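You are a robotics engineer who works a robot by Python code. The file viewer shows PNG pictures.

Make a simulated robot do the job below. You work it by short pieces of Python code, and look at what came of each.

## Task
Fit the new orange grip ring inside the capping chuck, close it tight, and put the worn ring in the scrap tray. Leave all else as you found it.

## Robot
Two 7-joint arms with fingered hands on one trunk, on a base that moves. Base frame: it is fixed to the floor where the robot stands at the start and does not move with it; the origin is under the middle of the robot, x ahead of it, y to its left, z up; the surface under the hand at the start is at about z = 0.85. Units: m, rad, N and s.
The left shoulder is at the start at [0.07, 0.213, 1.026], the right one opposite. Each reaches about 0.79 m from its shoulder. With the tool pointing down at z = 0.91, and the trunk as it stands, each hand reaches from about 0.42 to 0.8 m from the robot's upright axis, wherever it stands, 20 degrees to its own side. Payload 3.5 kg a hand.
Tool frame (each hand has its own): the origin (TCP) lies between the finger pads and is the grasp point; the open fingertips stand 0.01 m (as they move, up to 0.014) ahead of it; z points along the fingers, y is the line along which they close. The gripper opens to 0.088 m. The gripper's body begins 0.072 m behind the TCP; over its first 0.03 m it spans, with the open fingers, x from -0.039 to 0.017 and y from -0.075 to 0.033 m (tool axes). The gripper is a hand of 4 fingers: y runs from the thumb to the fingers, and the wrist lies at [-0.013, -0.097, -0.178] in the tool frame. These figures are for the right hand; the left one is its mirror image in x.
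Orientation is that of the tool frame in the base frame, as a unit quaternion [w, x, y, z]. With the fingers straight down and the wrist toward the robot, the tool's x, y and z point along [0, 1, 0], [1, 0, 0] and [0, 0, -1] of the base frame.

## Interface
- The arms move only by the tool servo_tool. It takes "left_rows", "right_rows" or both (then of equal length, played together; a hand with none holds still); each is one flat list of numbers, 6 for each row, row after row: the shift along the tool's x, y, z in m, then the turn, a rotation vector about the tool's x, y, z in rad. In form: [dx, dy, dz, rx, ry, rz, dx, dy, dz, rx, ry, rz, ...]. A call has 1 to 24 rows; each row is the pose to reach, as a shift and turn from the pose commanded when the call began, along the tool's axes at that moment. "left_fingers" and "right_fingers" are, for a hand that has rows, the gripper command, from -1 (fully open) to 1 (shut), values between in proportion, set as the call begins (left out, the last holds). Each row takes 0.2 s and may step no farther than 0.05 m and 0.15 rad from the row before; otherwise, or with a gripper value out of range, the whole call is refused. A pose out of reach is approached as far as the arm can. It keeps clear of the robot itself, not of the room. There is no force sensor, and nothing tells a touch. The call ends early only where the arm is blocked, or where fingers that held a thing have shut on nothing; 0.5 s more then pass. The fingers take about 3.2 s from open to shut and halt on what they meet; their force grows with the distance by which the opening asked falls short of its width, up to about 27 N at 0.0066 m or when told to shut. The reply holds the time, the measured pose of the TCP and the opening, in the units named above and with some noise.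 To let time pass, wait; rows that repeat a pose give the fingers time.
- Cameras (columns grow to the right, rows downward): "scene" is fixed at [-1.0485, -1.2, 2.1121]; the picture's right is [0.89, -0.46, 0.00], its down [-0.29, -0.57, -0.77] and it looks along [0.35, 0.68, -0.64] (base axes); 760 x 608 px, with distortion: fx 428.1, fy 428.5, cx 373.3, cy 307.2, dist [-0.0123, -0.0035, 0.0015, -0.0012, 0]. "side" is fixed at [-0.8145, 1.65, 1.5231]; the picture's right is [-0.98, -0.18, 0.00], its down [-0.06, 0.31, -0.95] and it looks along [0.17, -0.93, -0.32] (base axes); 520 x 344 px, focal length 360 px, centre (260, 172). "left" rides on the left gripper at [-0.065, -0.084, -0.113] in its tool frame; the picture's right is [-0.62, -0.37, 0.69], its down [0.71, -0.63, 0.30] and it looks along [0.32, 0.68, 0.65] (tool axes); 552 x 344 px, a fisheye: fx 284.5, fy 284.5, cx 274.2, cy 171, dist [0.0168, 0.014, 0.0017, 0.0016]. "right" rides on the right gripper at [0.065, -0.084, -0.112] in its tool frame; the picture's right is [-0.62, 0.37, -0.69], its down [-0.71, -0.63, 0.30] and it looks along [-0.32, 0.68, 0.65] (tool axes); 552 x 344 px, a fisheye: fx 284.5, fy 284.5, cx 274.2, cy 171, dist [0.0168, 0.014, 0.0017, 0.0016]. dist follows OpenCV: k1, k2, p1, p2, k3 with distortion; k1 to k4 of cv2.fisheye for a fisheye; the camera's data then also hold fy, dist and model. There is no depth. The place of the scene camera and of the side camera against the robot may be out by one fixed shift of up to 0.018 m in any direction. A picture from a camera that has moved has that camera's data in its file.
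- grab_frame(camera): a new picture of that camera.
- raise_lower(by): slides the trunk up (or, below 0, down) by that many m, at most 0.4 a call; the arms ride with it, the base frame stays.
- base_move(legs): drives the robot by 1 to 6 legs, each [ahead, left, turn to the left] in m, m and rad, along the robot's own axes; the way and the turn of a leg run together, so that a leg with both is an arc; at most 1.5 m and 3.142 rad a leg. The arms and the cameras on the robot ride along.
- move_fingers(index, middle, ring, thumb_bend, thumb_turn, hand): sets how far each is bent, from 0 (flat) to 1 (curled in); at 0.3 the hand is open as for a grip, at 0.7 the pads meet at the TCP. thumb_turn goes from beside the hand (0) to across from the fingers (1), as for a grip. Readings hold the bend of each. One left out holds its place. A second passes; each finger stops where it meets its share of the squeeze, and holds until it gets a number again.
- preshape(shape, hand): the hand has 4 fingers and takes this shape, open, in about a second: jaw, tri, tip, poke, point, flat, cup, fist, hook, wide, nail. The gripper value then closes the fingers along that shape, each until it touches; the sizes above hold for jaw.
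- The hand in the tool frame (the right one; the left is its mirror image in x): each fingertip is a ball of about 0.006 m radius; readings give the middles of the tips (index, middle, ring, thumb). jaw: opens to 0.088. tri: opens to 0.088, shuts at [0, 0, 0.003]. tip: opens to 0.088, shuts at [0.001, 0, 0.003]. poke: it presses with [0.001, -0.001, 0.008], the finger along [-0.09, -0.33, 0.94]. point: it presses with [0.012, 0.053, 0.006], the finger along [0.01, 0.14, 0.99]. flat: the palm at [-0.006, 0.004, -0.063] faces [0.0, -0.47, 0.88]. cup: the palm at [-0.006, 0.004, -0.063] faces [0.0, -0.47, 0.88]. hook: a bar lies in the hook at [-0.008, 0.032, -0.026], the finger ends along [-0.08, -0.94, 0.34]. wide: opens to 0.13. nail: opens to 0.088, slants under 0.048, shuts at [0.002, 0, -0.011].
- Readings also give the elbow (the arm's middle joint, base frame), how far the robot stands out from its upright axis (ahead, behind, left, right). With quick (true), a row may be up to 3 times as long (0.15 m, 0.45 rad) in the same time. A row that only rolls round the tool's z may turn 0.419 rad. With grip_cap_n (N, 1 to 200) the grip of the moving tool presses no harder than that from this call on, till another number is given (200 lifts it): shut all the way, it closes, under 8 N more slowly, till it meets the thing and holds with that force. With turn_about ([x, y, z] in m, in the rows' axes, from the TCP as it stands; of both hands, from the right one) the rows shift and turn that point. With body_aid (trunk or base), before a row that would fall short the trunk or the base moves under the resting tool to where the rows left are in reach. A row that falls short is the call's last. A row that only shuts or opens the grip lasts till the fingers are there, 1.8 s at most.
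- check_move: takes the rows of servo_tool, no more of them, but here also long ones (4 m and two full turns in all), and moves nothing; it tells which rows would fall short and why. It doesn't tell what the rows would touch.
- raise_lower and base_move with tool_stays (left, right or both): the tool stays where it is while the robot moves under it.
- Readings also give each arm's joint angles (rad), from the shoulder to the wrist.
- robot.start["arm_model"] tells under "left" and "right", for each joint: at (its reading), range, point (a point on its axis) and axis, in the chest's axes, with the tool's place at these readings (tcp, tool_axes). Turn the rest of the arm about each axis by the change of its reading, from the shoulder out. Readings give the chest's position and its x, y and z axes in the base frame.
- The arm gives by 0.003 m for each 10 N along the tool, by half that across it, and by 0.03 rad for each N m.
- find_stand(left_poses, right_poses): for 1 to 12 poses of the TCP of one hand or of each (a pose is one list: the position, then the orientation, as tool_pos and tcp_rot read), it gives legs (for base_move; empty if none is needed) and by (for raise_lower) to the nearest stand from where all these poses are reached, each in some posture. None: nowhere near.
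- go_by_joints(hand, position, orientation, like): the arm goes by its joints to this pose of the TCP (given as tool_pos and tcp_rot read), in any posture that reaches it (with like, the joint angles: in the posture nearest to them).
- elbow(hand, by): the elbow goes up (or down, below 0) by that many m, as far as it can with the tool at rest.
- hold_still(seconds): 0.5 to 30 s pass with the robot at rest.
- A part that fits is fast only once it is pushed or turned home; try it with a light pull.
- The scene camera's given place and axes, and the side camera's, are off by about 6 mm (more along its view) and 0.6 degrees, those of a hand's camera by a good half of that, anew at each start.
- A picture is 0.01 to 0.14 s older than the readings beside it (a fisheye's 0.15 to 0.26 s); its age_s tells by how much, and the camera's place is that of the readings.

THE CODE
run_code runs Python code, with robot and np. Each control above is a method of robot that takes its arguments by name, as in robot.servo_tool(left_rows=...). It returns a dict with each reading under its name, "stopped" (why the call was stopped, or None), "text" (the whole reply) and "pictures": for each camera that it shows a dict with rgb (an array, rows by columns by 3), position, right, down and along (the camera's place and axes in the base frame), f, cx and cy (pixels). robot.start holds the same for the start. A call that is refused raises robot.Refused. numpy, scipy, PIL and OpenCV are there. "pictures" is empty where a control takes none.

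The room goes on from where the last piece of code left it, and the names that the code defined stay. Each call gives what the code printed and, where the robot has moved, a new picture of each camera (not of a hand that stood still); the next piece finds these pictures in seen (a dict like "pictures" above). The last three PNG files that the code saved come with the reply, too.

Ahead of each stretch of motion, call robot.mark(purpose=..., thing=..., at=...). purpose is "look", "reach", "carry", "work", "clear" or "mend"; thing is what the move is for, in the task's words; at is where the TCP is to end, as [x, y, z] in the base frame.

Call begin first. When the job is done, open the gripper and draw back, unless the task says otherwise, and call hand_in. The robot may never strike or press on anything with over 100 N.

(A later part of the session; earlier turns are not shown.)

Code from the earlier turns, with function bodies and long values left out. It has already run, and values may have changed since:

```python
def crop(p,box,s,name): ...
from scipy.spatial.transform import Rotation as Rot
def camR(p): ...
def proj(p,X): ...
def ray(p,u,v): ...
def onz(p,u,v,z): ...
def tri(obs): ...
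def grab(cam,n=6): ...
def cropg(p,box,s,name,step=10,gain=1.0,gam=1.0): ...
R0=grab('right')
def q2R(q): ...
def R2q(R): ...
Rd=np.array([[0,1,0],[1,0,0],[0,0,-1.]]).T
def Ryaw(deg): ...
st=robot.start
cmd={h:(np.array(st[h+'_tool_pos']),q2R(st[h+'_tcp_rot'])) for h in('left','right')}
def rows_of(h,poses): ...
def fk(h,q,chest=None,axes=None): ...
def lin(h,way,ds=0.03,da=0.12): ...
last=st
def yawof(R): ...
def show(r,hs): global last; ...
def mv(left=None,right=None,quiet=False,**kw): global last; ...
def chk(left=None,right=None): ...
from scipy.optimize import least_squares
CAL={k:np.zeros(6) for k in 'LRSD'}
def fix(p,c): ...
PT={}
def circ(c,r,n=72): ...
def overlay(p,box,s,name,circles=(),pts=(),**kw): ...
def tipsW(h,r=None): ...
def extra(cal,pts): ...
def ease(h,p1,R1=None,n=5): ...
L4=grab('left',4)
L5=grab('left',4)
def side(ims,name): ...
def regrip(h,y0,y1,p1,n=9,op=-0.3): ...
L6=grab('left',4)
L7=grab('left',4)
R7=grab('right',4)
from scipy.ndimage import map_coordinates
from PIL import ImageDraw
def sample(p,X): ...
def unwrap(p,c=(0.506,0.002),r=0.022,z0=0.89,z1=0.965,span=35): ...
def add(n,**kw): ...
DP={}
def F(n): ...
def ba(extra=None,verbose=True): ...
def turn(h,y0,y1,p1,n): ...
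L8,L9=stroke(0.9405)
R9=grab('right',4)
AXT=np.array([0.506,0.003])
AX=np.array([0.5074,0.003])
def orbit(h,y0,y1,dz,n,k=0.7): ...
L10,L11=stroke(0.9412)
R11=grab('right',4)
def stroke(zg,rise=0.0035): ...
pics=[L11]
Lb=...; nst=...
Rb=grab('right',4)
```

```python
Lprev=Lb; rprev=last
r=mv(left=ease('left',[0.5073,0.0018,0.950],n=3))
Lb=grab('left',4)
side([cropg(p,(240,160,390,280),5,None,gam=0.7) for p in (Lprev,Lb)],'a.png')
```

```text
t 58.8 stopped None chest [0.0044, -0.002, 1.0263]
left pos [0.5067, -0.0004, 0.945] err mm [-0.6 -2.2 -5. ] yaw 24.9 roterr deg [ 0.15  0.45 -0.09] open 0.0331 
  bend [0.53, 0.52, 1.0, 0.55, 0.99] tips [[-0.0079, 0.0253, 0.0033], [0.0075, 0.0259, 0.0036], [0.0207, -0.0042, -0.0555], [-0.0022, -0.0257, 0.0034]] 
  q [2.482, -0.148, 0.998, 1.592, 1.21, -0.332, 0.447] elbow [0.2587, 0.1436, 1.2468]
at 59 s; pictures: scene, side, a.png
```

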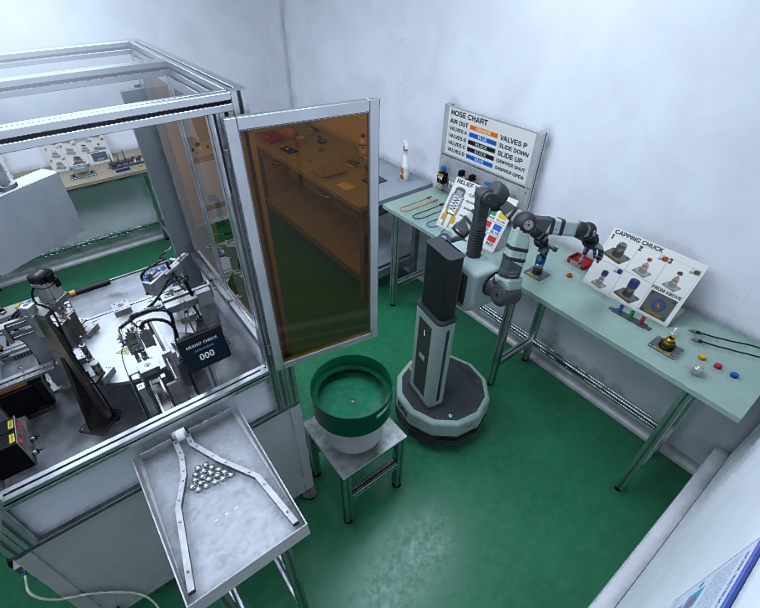

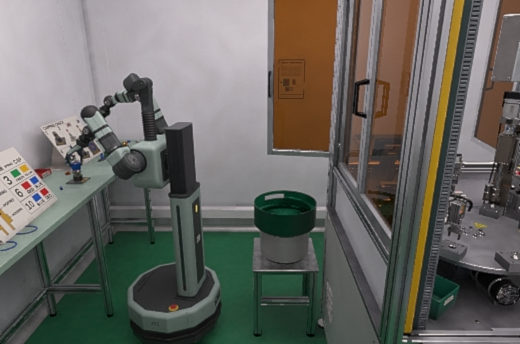

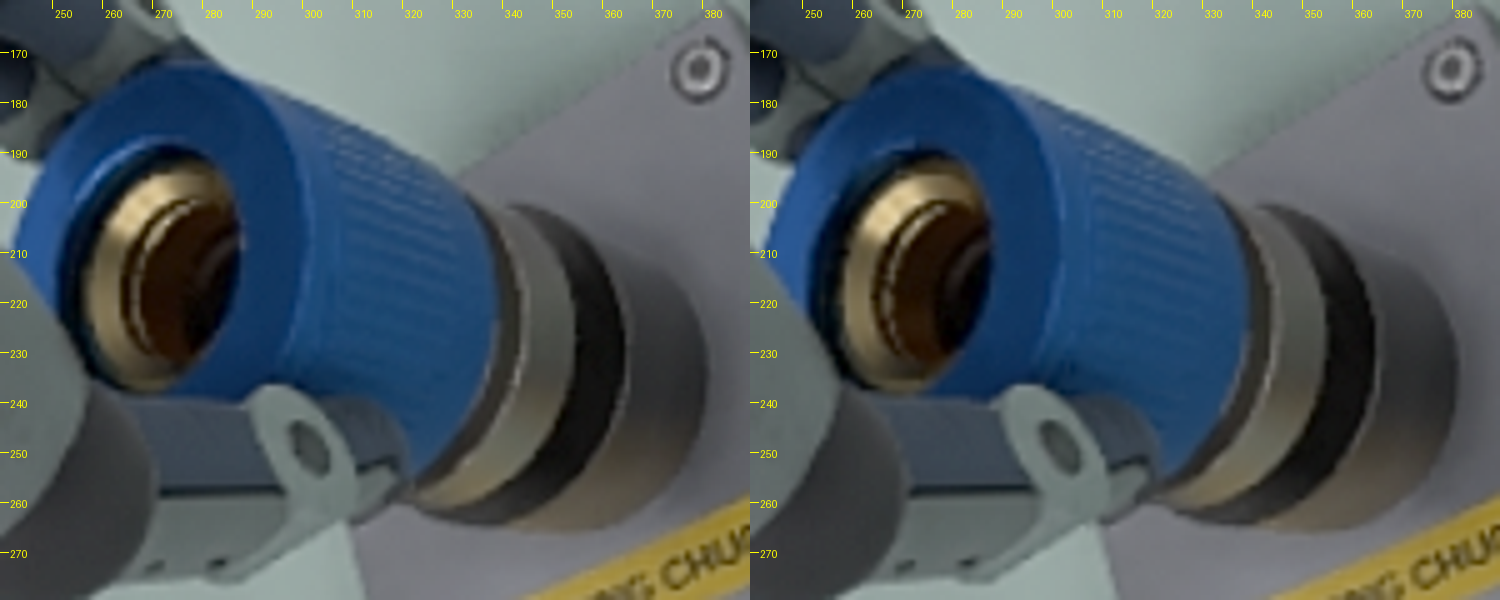

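```python
pics=[Lb]
for zg in (0.9435,0.9443):
    La,Lb,d=stroke(zg,0.0045); nst+=1; pics.append(Lb)
    if d>2.8: break
print(nst)
side([cropg(p,(240,160,390,280),4,None,gam=0.7) for p in pics],'a.png')
```

```text
open 0.0574 60.2
every row is in reach
t 64.6 stopped None chest [0.0037, -0.0006, 1.0265]
left pos [0.5054, 0.0018, 0.9447] err mm [-2.  -1.2  1.2] yaw -153.0 roterr deg [ 0.    0.   -0.03] open 0.0337 
  bend [0.54, 0.53, 0.99, 0.55, 1.0] tips [[-0.0083, 0.0224, 0.003], [0.0073, 0.0252, 0.0031], [0.0212, -0.006, -0.0522], [-0.0011, -0.0272, 0.0034]] 
  q [2.082, -0.056, 0.674, 0.834, -0.129, -1.738, -2.016] elbow [0.3379, 0.1775, 1.1499]
every row is in reach
t 67.5 stopped None chest [0.0047, -0.0024, 1.0255]
left pos [0.507, 0.0003, 0.9457] err mm [-1.3 -4.4 -2.3] yaw 24.5 roterr deg [ 0.1  -0.06 -0.5 ] open 0.0306 
  bend [0.54, 0.53, 1.0, 0.55, 0.99] tips [[-0.0092, 0.0224, 0.0023], [0.0066, 0.0244, 0.0038], [0.0204, -0.004, -0.0549], [-0.0021, -0.0259, 0.0035]] 
  q [2.473, -0.134, 1.012, 1.599, 1.225, -0.309, 0.438] elbow [0.2615, 0.1477, 1.2446]
rise mm 1.0000000000000009
open 0.0554 68.9
every row is in reach
t 73.1 stopped None chest [0.003, -0.001, 1.0247]
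left pos [0.5062, 0.0036, 0.944] err mm [-1.2  0.6 -0.3] yaw -153.1 roterr deg [ 0.    0.   -0.09] open 0.0345 
  bend [0.53, 0.52, 0.98, 0.55, 1.0] tips [[-0.0082, 0.0251, 0.0035], [0.0069, 0.0258, 0.0029], [0.0212, -0.0069, -0.0497], [-0.0009, -0.0262, 0.0027]] 
  q [2.077, -0.052, 0.679, 0.824, -0.162, -1.747, -1.981] elbow [0.3405, 0.1821, 1.1475]
every row is in reach
t 76.0 stopped None chest [0.0051, -0.0026, 1.0252]
left pos [0.5065, -0.0, 0.9467] err mm [-0.6 -2.2 -2.1] yaw 24.7 roterr deg [-0.16 -0.04 -0.35] open 0.0326 
  bend [0.53, 0.52, 1.0, 0.55, 0.99] tips [[-0.0068, 0.0248, 0.0039], [0.0069, 0.0258, 0.0029], [0.0212, -0.0037, -0.0557], [-0.0018, -0.0249, 0.0033]] 
  q [2.477, -0.136, 1.011, 1.597, 1.22, -0.316, 0.445] elbow [0.2591, 0.1495, 1.244]
rise mm 2.7000000000000357
8
at 76 s; pictures: scene, side, a.png
```

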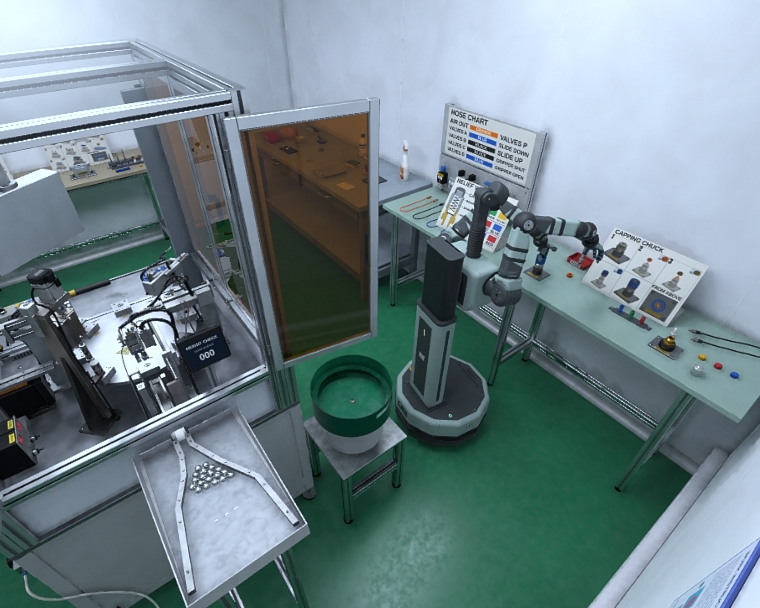

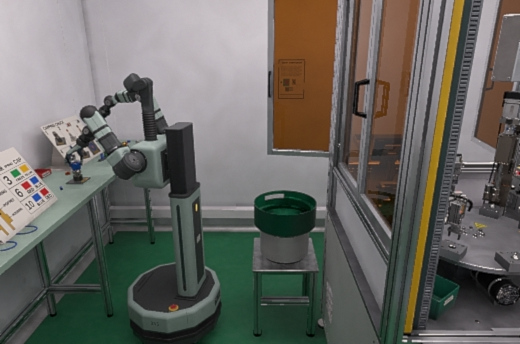

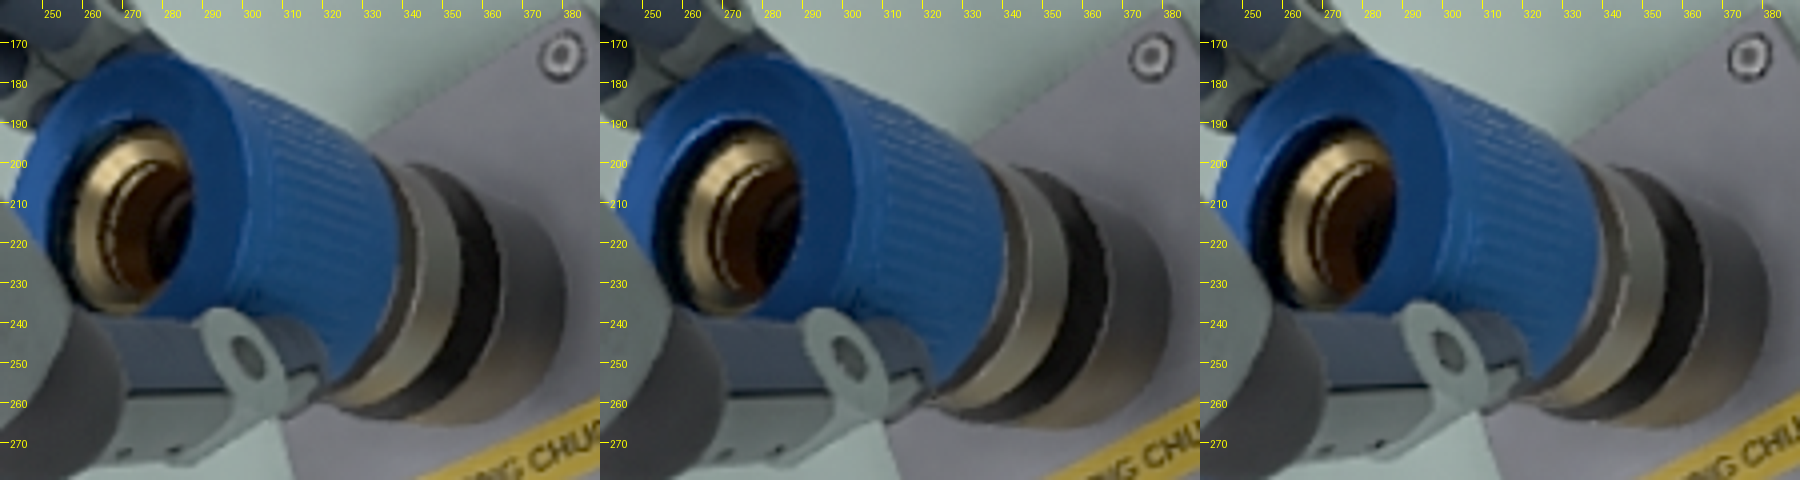

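```python
def edge(prof,xs,lo,hi,sign):
    g=np.gradient(prof)*sign; m=(xs>=lo)&(xs<=hi); i=np.where(m)[0][np.argmax(g[m])]
    w=np.clip(g[i-15:i+16],0,None)**2; return (xs[i-15:i+16]*w).sum()/w.sum()
def gapm(p):
    xs=np.arange(235,395,0.1); o=[]
    for dv in np.arange(-5,6,1.):
        v=215+(xs-260)*0.14+dv
        pr=np.stack([map_coordinates(p['rgb'][...,k].astype(float),[v,xs],order=3) for k in range(3)],-1)
        a=edge(pr[:,2]-pr[:,0],xs,325,346,-1); b=edge(pr[:,1],xs,a+10,a+26,-1); c=edge(pr[:,0],xs,246,266,1) 
        o.append([a,b,c])
    a,b,c=np.mean(o,0); return np.round([a,b,b-a,c,c-a],2)
for n,p in [('0',L4),('1',L6),('2',L8),('3',L10),('7',La),('1e',L5),('2e',L7),('3e',L9),('4e',L11),('6e',Lprev),('6pull',pics[0]),('7e',pics[1]),('8e',pics[2])]: print(n,gapm(p))
cropg(pics[2],(235,160,395,280),8,'a.png',gam=0.6)
```

```text
0 [336.22 349.43  13.21 249.34 -86.88]
1 [338.35 351.56  13.21 251.52 -86.83]
2 [334.61 348.57  13.96 248.99 -85.61]
3 [337.06 351.64  14.58 251.99 -85.07]
7 [336.81 353.84  17.03 257.88 -78.93]
1e [338.27 356.1   17.83 251.23 -87.03]
2e [339.81 354.45  14.64 253.85 -85.96]
3e [337.55 353.01  15.46 252.78 -84.78]
4e [339.1  354.35  15.25 254.96 -84.14]
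6e [338.25 354.4   16.14 259.23 -79.02]
6pull [338.58 354.55  15.97 258.53 -80.05]
7e [340.19 356.51  16.32 260.88 -79.31]
8e [338.78 355.67  16.88 260.82 -77.96]
at 76 s; pictures: a.png
```

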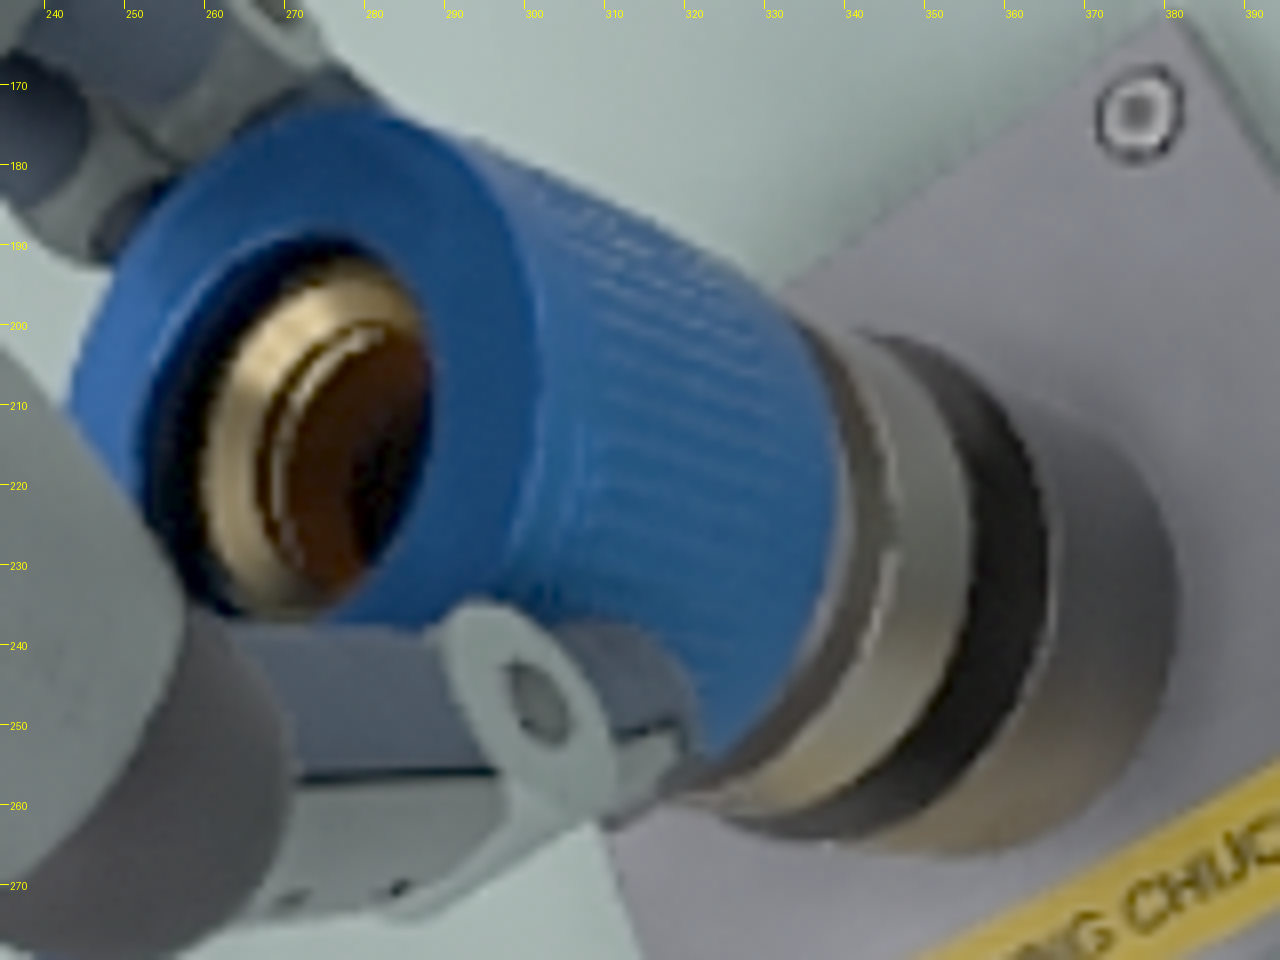

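```python
pics=[Lb]
for zg in (0.945,0.9458):
    La,Lb,d=stroke(zg,0.0045); nst+=1; pics.append(Lb)
    ez=last['left_tool_pos'][2]-cmd['left'][0][2]; g=gapm(Lb); print(nst,g,ez)
    if ez>-0.001 or g[2]>13.2+0.47*nst+1.0: break
side([cropg(p,(240,160,390,280),4,None,gam=0.7) for p in pics],'a.png')
```

```text
open 0.0582 77.5
every row is in reach
t 81.7 stopped None chest [0.0034, -0.0004, 1.0258]
left pos [0.5043, 0.0038, 0.9466] err mm [-3.1  0.8  1.6] yaw -152.7 roterr deg [ 0.04 -0.16  0.33] open 0.0328 
  bend [0.54, 0.52, 0.98, 0.55, 1.0] tips [[-0.0083, 0.0237, 0.0037], [0.0078, 0.0255, 0.003], [0.0208, -0.0062, -0.0516], [-0.0006, -0.026, 0.0024]] 
  q [2.084, -0.052, 0.675, 0.829, -0.152, -1.744, -1.988] elbow [0.3383, 0.1792, 1.1495]
every row is in reach
t 84.6 stopped None chest [0.0036, -0.0005, 1.0258]
left pos [0.5095, 0.0021, 0.9503] err mm [-0.3  0.3  0.8] yaw 25.2 roterr deg [0.06 0.1  0.16] open 0.0317 
  bend [0.54, 0.53, 1.0, 0.55, 1.0] tips [[-0.008, 0.0222, 0.004], [0.0077, 0.0256, 0.0037], [0.0207, -0.0048, -0.0555], [-0.0009, -0.0257, 0.0018]] 
  q [2.468, -0.143, 1.014, 1.562, 1.243, -0.325, 0.419] elbow [0.2622, 0.1478, 1.2423]
rise mm 3.7000000000000366
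9 [337.18 350.44  13.26 265.94 -71.24] 0.0008000000000001339
at 85 s; pictures: scene, left, side, a.png
```

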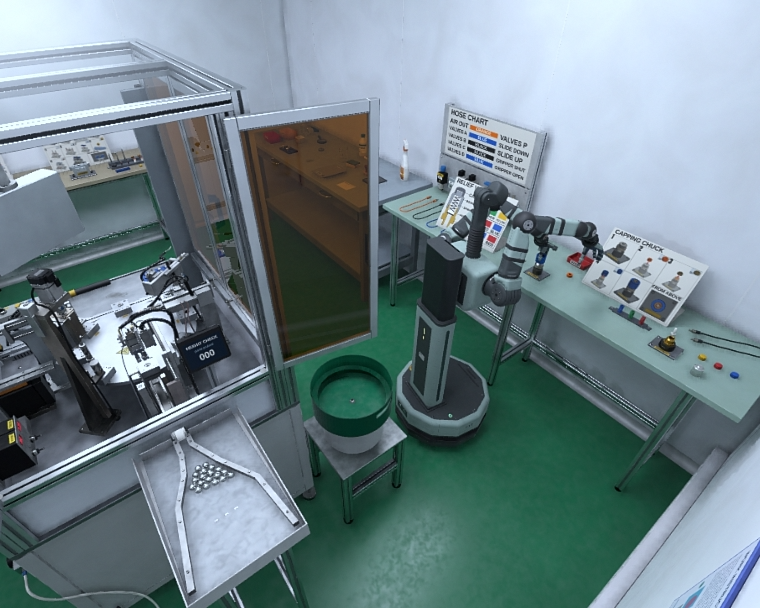

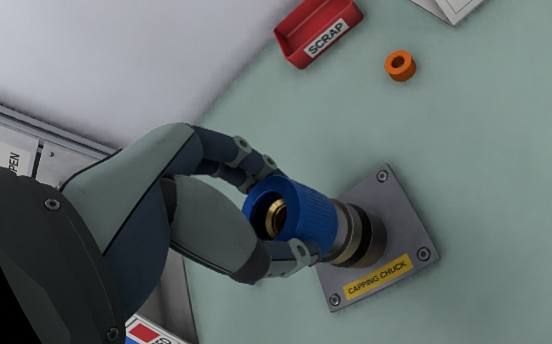

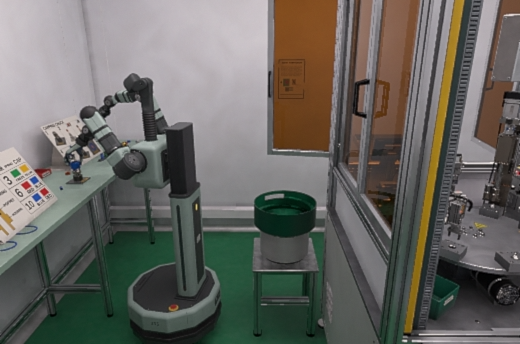

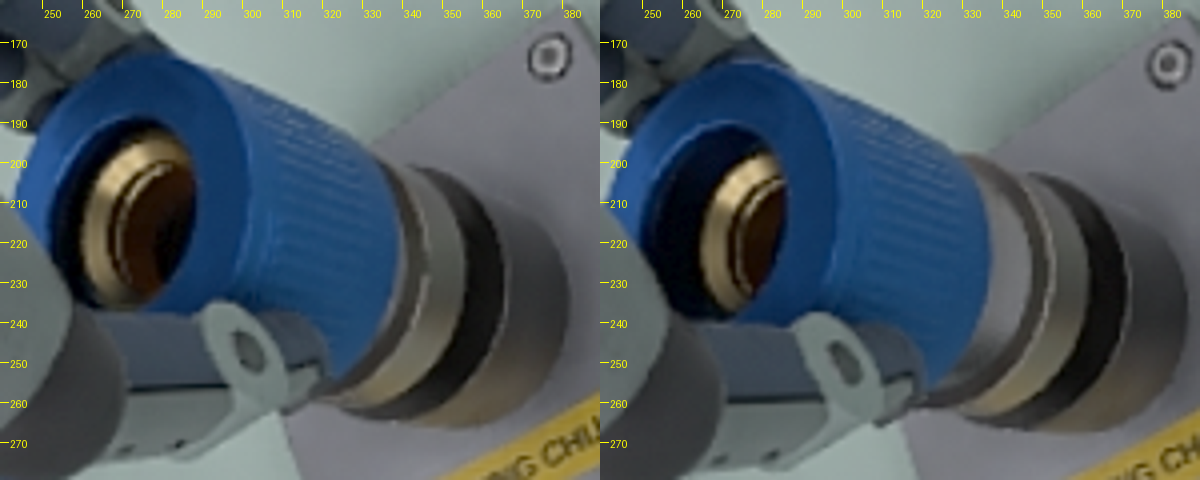

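```python
L20=Lb; r20=last; L19=La
cropg(L20,(235,150,445,320),6,'a.png',gam=0.6)
from scipy.ndimage import gaussian_filter
def feat_blue(p):
    a=p['rgb'].astype(float); return (a[...,2]-a[...,0])/(a.sum(2)+30)
def frame_of(tilt):
    return Rot.from_rotvec([tilt[0],tilt[1],0]).as_matrix()
def cyl_outline(p,c,r,h,tilt=(0,0),n=120):
    # c = middle of the top face; outline points in the picture
    M=frame_of(tilt); a=np.linspace(0,2*np.pi,n,endpoint=False); e=np.stack([np.cos(a),np.sin(a),0*a],1)
    cam=M.T@(p['position']-c); d=np.hypot(cam[0],cam[1]); a0=np.arctan2(cam[1],cam[0]); t=np.arccos(r/d)
    P=[]
    for aa in np.linspace(a0+t,a0+2*np.pi-t,30): P.append([r*np.cos(aa),r*np.sin(aa),0])
    for zz in np.linspace(0,-h,12)[1:-1]: P.append([r*np.cos(a0-t),r*np.sin(a0-t),zz])
    for aa in np.linspace(a0-t,a0+t,30): P.append([r*np.cos(aa),r*np.sin(aa),-h])
    for zz in np.linspace(-h,0,12)[1:-1]: P.append([r*np.cos(a0+t),r*np.sin(a0+t),zz])
    return proj(p,np.array(P)@M.T+c)
def fit_cyl(p,f,x0,free,excl=None,search=5,thr=0.03,prior=None):
    x=np.array(x0,float)  # cx cy cz r h tx ty
    for it in range(4):
        uv=cyl_outline(p,x[:3],x[3],x[4],x[5:7]); tg=np.roll(uv,-1,0)-np.roll(uv,1,0); nr=np.stack([tg[:,1],-tg[:,0]],1); nr/=np.linalg.norm(nr,axis=1)[:,None]
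        if ((uv-uv.mean(0))*nr).sum()<0: nr=-nr
        s=np.arange(-search,search+.01,0.1) if it<2 else np.arange(-2.5,2.51,0.1); E=[];I=[]
        for i in range(len(uv)):
            if excl and excl(*uv[i]): continue
            q=uv[i]+s[:,None]*nr[i]; pr=map_coordinates(f,[q[:,1],q[:,0]],order=3,mode='nearest'); g=-np.gradient(pr)*10; j=np.argmax(g)
            if g[j]<thr or j in(0,len(s)-1): continue
            E.append(q[j]); I.append(i)
        E=np.array(E)
        def res(y):
            z=x.copy(); z[free]=y; r_=((cyl_outline(p,z[:3],z[3],z[4],z[5:7])[I]-E)*nr[I]).sum(1)
            return np.r_[r_,prior(z)] if prior else r_
        so=least_squares(res,x[free],loss='soft_l1',f_scale=0.4,x_scale=0.001); x[free]=so.x
    return x,np.sqrt(np.mean(so.fun**2)).round(2),E
def showfit(p,x,E,box,s,name,**kw):
    im=cropg(p,box,s,None,**kw); d=ImageDraw.Draw(im)
    for u,v in (cyl_outline(p,x[:3],x[3],x[4],x[5:7])-box[:2]+.5)*s: d.ellipse([u-1,v-1,u+1,v+1],fill=(255,0,255))
    for u,v in (E-box[:2]+.5)*s: d.ellipse([u-1,v-1,u+1,v+1],fill=(0,255,0))
    if name: im.save(name)
    return im
np.set_printoptions(precision=4,suppress=True,linewidth=160)
ex=lambda u,v:(v>205 and u<262) or (v>232 and u<324)
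for n in ['L0','L1','L2']:
    print(n,fit_cyl(F(n),feat_blue(F(n)),[0.5055,0.004,0.955,0.0222,0.036,0,0],[0,1,3,4],(lambda u,v:v>255 and u<325) if n=='L2' else None)[:2])
ims=[]
for n,z in [('L3',0.955),('L4',0.955),('L5b',0.9557),('L19',0.961),('L20',0.9647)]:
    x,e,E=fit_cyl(F(n),feat_blue(F(n)),[0.5055+(0.003 if n=='L20' else 0),0.004,z,0.022,0.036,0,0],[0,1,3,4],ex); print(n,x,e)
    x,e,E=fit_cyl(F(n),feat_blue(F(n)),np.r_[x[:3],0.022,0.036,0,0],[0,1,5,6],ex); print('  ',x,e)
    ims.append(showfit(F(n),x,E,(230,160,360,275),5,None))
side(ims[-2:],'b.png')
```

```text
L0 (array([0.5052, 0.0048, 0.955 , 0.0229, 0.0337, 0.    , 0.    ]), np.float64(0.26))
L1 (array([0.5053, 0.0044, 0.955 , 0.0224, 0.0355, 0.    , 0.    ]), np.float64(0.24))
L2 (array([0.5059, 0.005 , 0.955 , 0.0225, 0.034 , 0.    , 0.    ]), np.float64(0.39))
L3 [0.5063 0.0057 0.955  0.0226 0.0345 0.     0.    ] 0.74
   [ 0.5047  0.0055  0.955   0.022   0.036   0.0022 -0.0427] 0.75
L4 [0.5066 0.0043 0.955  0.0227 0.0351 0.     0.    ] 0.7
   [ 0.5054  0.005   0.955   0.022   0.036  -0.0176 -0.0347] 0.74
L5b [0.5047 0.0023 0.9557 0.0224 0.0359 0.     0.    ] 0.63
   [0.5049 0.0018 0.9557 0.022  0.036  0.0058 0.0094] 0.86
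L19 [0.5061 0.0046 0.961  0.0221 0.0354 0.     0.    ] 0.71
   [ 0.5042  0.0027  0.961   0.022   0.036   0.0814 -0.0901] 0.62
L20 [0.5068 0.0058 0.9647 0.0229 0.0343 0.     0.    ] 0.64
   [ 0.5077  0.0058  0.9647  0.022   0.036  -0.0066  0.0086] 0.68
at 85 s; pictures: a.png, b.png
```

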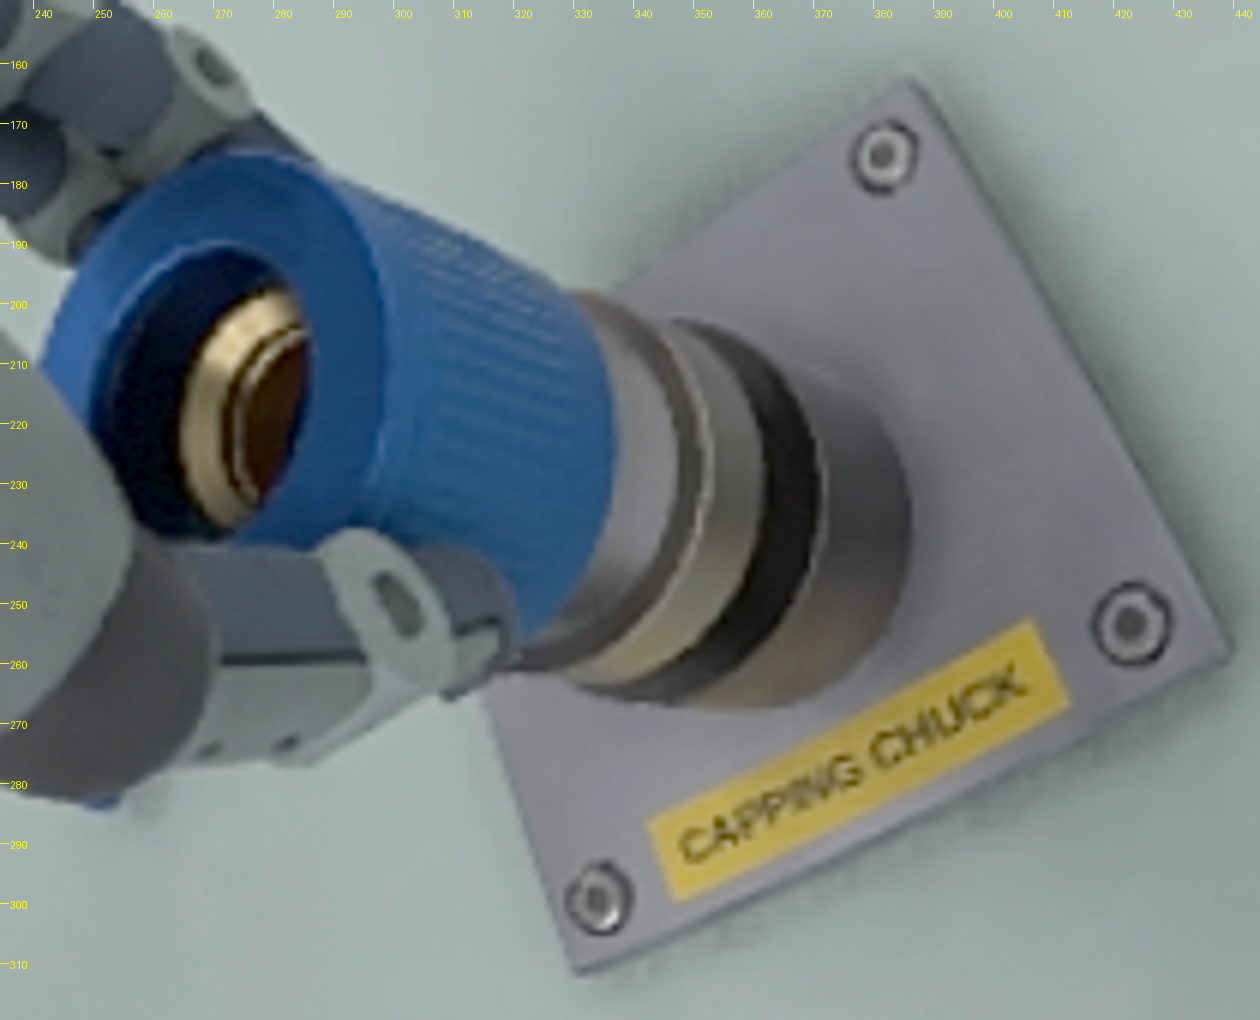

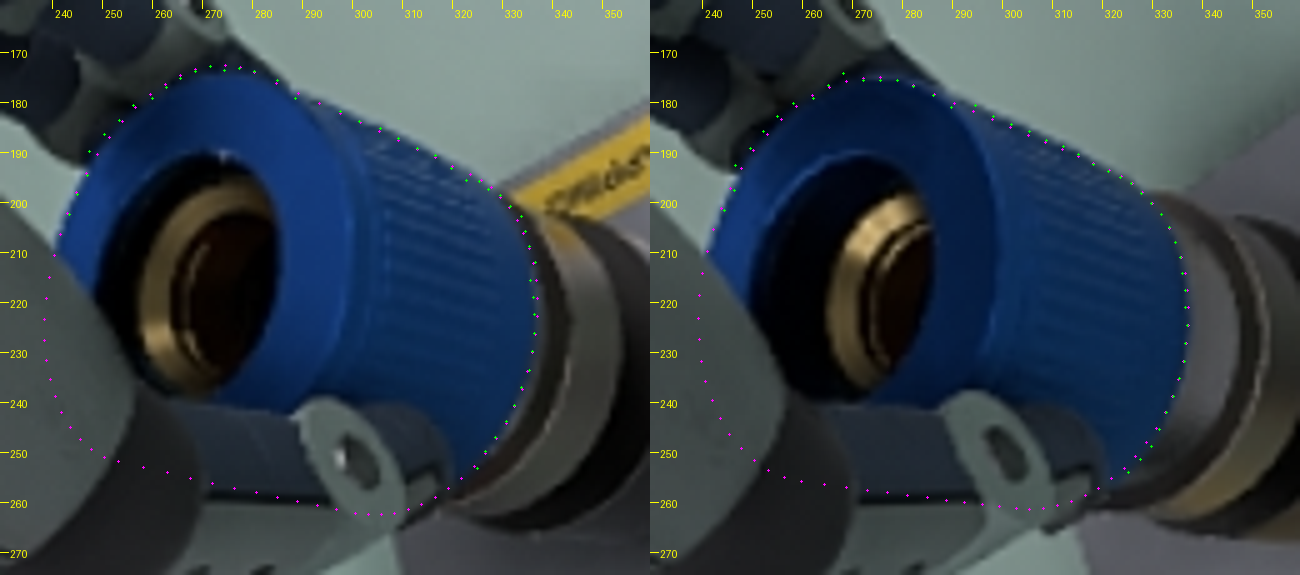

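```python
def pnp(n,sp=0.002,sr=0.01,**kw):
    q=fix(globals()[n],CAL[n[0]])
    def res(d):
        p=fix(q,d); return np.r_[np.concatenate([(proj(p,PT[k])[0]-uv)/0.3 for k,uv in kw.items()]),d[:3]/sp,d[3:]/sr]
    s=least_squares(res,np.zeros(6),x_scale=0.001); DP[n]=s.x
    print(n,'dpos',(camR(q).T@s.x[:3]*1e3).round(1),'drot',np.degrees(camR(q).T@s.x[3:]).round(2),'res',(s.fun[:-6]*.3).round(1))
pnp('L20',0.004,0.03,s4=(381.6,175.6),s3=(422.9,253.2),s2=(334.1,299.0),c4=(386.5,162),c3=(439.5,258),c2=(330.3,312))
for z in (0.963,0.965,0.967):
    x,e,E=fit_cyl(F('L20'),feat_blue(L20),[0.507,0.006,z,0.0225,0.035,0,0],[0,1],ex); print(x,e)
x,e,E=fit_cyl(F('L20'),feat_blue(L20),[0.507,0.006,0.965,0.0225,0.035,0,0],[0,1,2],ex); print(x,e)
A=[0.5055,0.0036]
overlay(F('L20'),(235,150,445,320),6,'a.png',[(A+[0.8596],0.0222),(A+[0.927],0.0195),(A+[0.919],0.0215),(A+[0.955],0.013),(x[:3],0.0135)],gam=0.6)
```

```text
L20 dpos [-5.2  3.2  0.3] drot [ 0.05  0.59 -3.64] res [ 0.1 -0.2 -0.   0.4 -0.1 -0.1 -0.1  0.1 -0.  -0.2  0.1  0. ]
[0.5076 0.0065 0.963  0.0225 0.035  0.     0.    ] 0.81
[0.5065 0.0054 0.965  0.0225 0.035  0.     0.    ] 0.64
[0.5056 0.0045 0.967  0.0225 0.035  0.     0.    ] 0.67
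[0.5063 0.0053 0.9653 0.0225 0.035  0.     0.    ] 0.63
at 85 s; pictures: a.png
```

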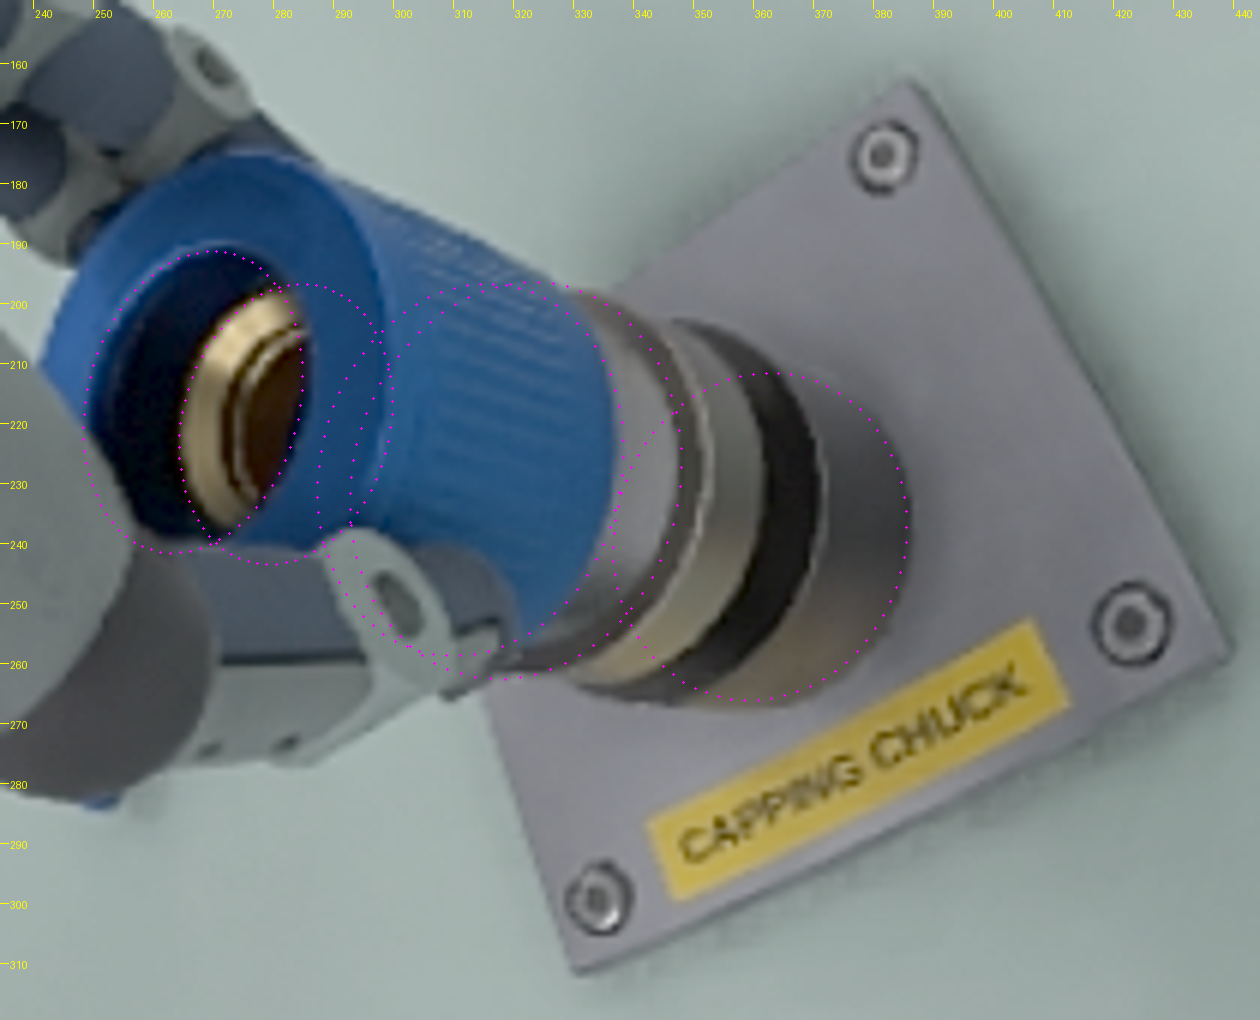

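```python
from scipy.interpolate import PchipInterpolator
def spline(h,way,n,yaw0=None):
    # way: list of (fraction, position, yaw); smooth path with a soft start and stop
    p0,R0_=cmd[h]; y0=yawof(R0_) if yaw0 is None else yaw0
    ts=[-.05,0]+[w[0] for w in way]+[1.05]; V=[np.r_[p0,y0]]*2+[np.r_[w[1],w[2]] for w in way]; V.append(V[-1])
    f=PchipInterpolator(ts,np.array(V)); v=f(np.arange(0,n+1)/n)
    print('max step',np.linalg.norm(np.diff(v[:,:3],axis=0),axis=1).max().round(4),np.radians(np.abs(np.diff(v[:,3]))).max().round(3))
    return [(a[:3],Ryaw(a[3])) for a in v[1:]]
SL_CMD=cmd['left'][0].copy()+[-0.001,-0.0013,0]; print(SL_CMD)
robot.mark(purpose='carry',thing='blue sleeve of the capping chuck',at=[0.52,0.155,1.0])
x_,y_=SL_CMD[:2]
path=spline('left',[(0.08,[x_,y_,0.954],25),(0.30,[x_,y_,0.99],25),(0.42,[x_+.001,y_+0.02,1.003],10),(0.85,[0.519,0.147,1.0],-55),(1,[0.52,0.155,1.0],-60)],23)
if chk(left=path): r=mv(left=path)
L21=grab('left'); R21=grab('right'); r21=r
cropg(L21,(280,60,460,220),7,'a.png',gam=0.7); cropg(R21,(0,15,60,135),8,'b.png',gam=0.7)
```

```text
[0.5088 0.0005 0.9495]
max step 0.0162 0.141
every row is in reach
t 90.0 stopped None chest [0.0028, 0.0007, 1.0264]
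left pos [0.5186, 0.1563, 1.0015] err mm [-1.4  1.3  1.5] yaw -60.2 roterr deg [-0.03  0.11 -0.2 ] open 0.0307 
  bend [0.56, 0.52, 1.0, 0.55, 1.0] tips [[-0.0062, 0.022, 0.0023], [0.008, 0.0246, 0.0034], [0.0207, -0.0048, -0.0555], [0.0009, -0.0262, 0.0022]] 
  q [2.56, 0.642, 0.744, 1.646, 0.538, -0.731, -1.278] elbow [0.2227, 0.3732, 1.2226]
at 90 s; pictures: scene, left, side, a.png, b.png
```

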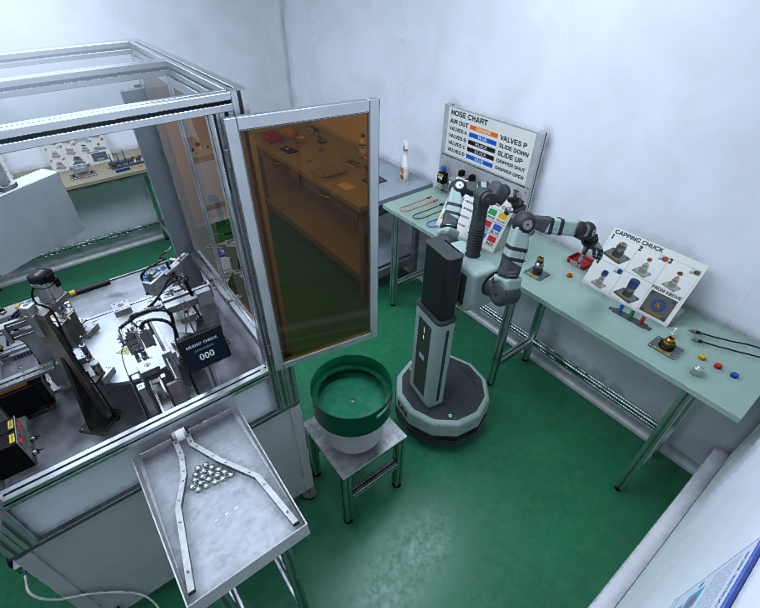

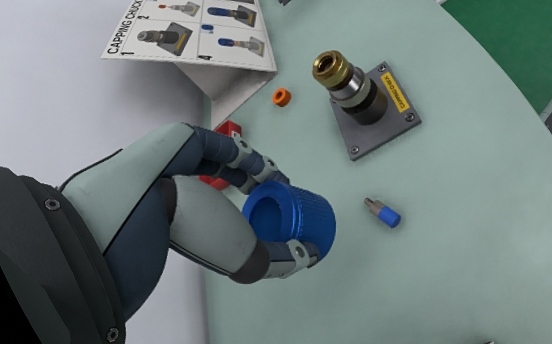

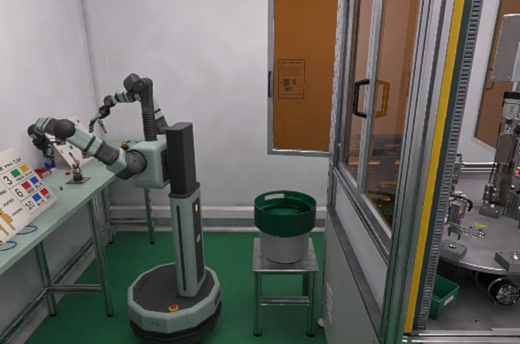

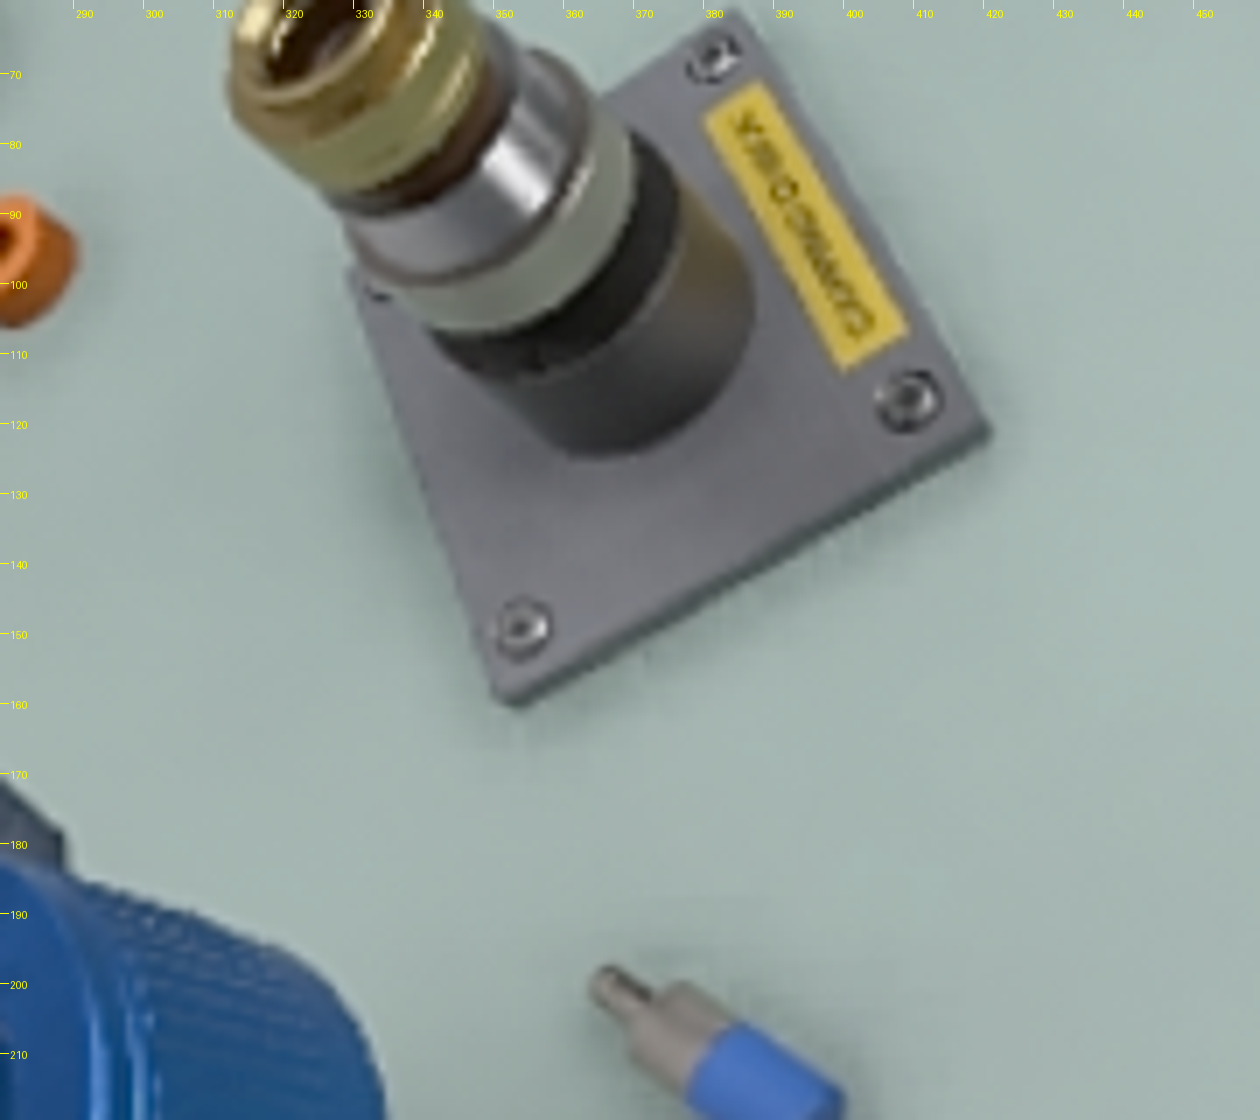

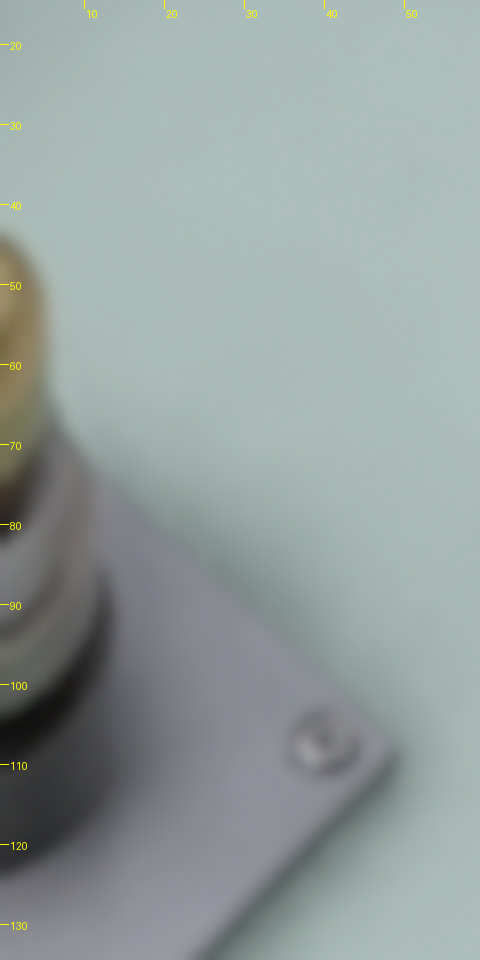

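```python
def toolcam(p,h):
    # the same picture with its camera placed in the tool frame
    q=dict(p); s=st['pictures'][h]; Rt=q2R(st[h+'_tcp_rot']); t=np.array(st[h+'_tool_pos'])
    q['position']=Rt.T@(s['position']-t)
    for k in('right','down','along'): q[k]=Rt.T@s[k]
    return fix(q,CAL[h[0].upper()])
def toolcam_up(p,h):
    q=toolcam(p,h)
    for k in('position','right','down','along'): q[k]=Rd@q[k]
    return q   # axes as the base's at yaw 0, origin at the TCP
ims=[]
for n in ['L4','L19','L20','L21']:
    p=toolcam_up(globals()[n],'left')
    ex2=lambda u,v:(v>215 and u<262) or (v>232 and u<324)
    x,e,E=fit_cyl(p,feat_blue(p),[0,0.004 if n=='L21' else 0.001,0.015,0.0225,0.035,0,0],[0,1,2],ex2,search=7); print(n,x,e)
    x,e,E=fit_cyl(p,feat_blue(p),x,[0,1,2,5,6],ex2); print('  ',x,e)
    ims.append(showfit(p,x,E,(215,150,355,285),5,None,gam=0.7))
side(ims[-2:],'b.png')
pnp('L21',s1=(354,148.9),s2=(409.2,116.5),s3=(381.3,67.8),c2=(421,120.7),c3=(384.5,60.3),c1=(350.8,159.3))
overlay(F('L21'),(265,40,395,135),10,'a.png',[(A+[0.8596],0.0222),(A+[0.930],0.0175),(A+[0.916],0.0215),(A+[0.955],0.013),(A+[0.948],0.016),(A+[0.938],0.016),(PT['ring'],0.0135),(PT['ring']-[0,0,0.014],0.0135)],gam=0.7)
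cropg(L21,(125,0,280,80),8,None,gam=0.9).rotate(-90,expand=True).save('c.png')
```

```text
L4 [-0.0014  0.0026  0.0168  0.0225  0.035   0.      0.    ] 0.71
   [0.0001 0.0028 0.0165 0.0225 0.035  0.0012 0.0695] 0.69
L19 [-0.0002  0.0041  0.0144  0.0225  0.035   0.      0.    ] 0.7
   [ 0.0012  0.0045  0.0152  0.0225  0.035  -0.0308  0.1061] 0.64
L20 [-0.0007  0.0045  0.0139  0.0225  0.035   0.      0.    ] 0.63
   [-0.0004  0.0049  0.0157  0.0225  0.035  -0.0438  0.0782] 0.69
L21 [-0.0003  0.0071  0.012   0.0225  0.035   0.      0.    ] 0.77
   [-0.0002  0.0089  0.0136  0.0225  0.035  -0.1032  0.0617] 0.46
L21 dpos [-0.9  0.3  2.5] drot [0.09 0.65 0.21] res [ 0.   0.3  0.3  0.5  0.  -0.2 -0.3 -0.9  0.3  0.1 -0.2  0.2]
at 90 s; pictures: b.png, a.png, c.png
```

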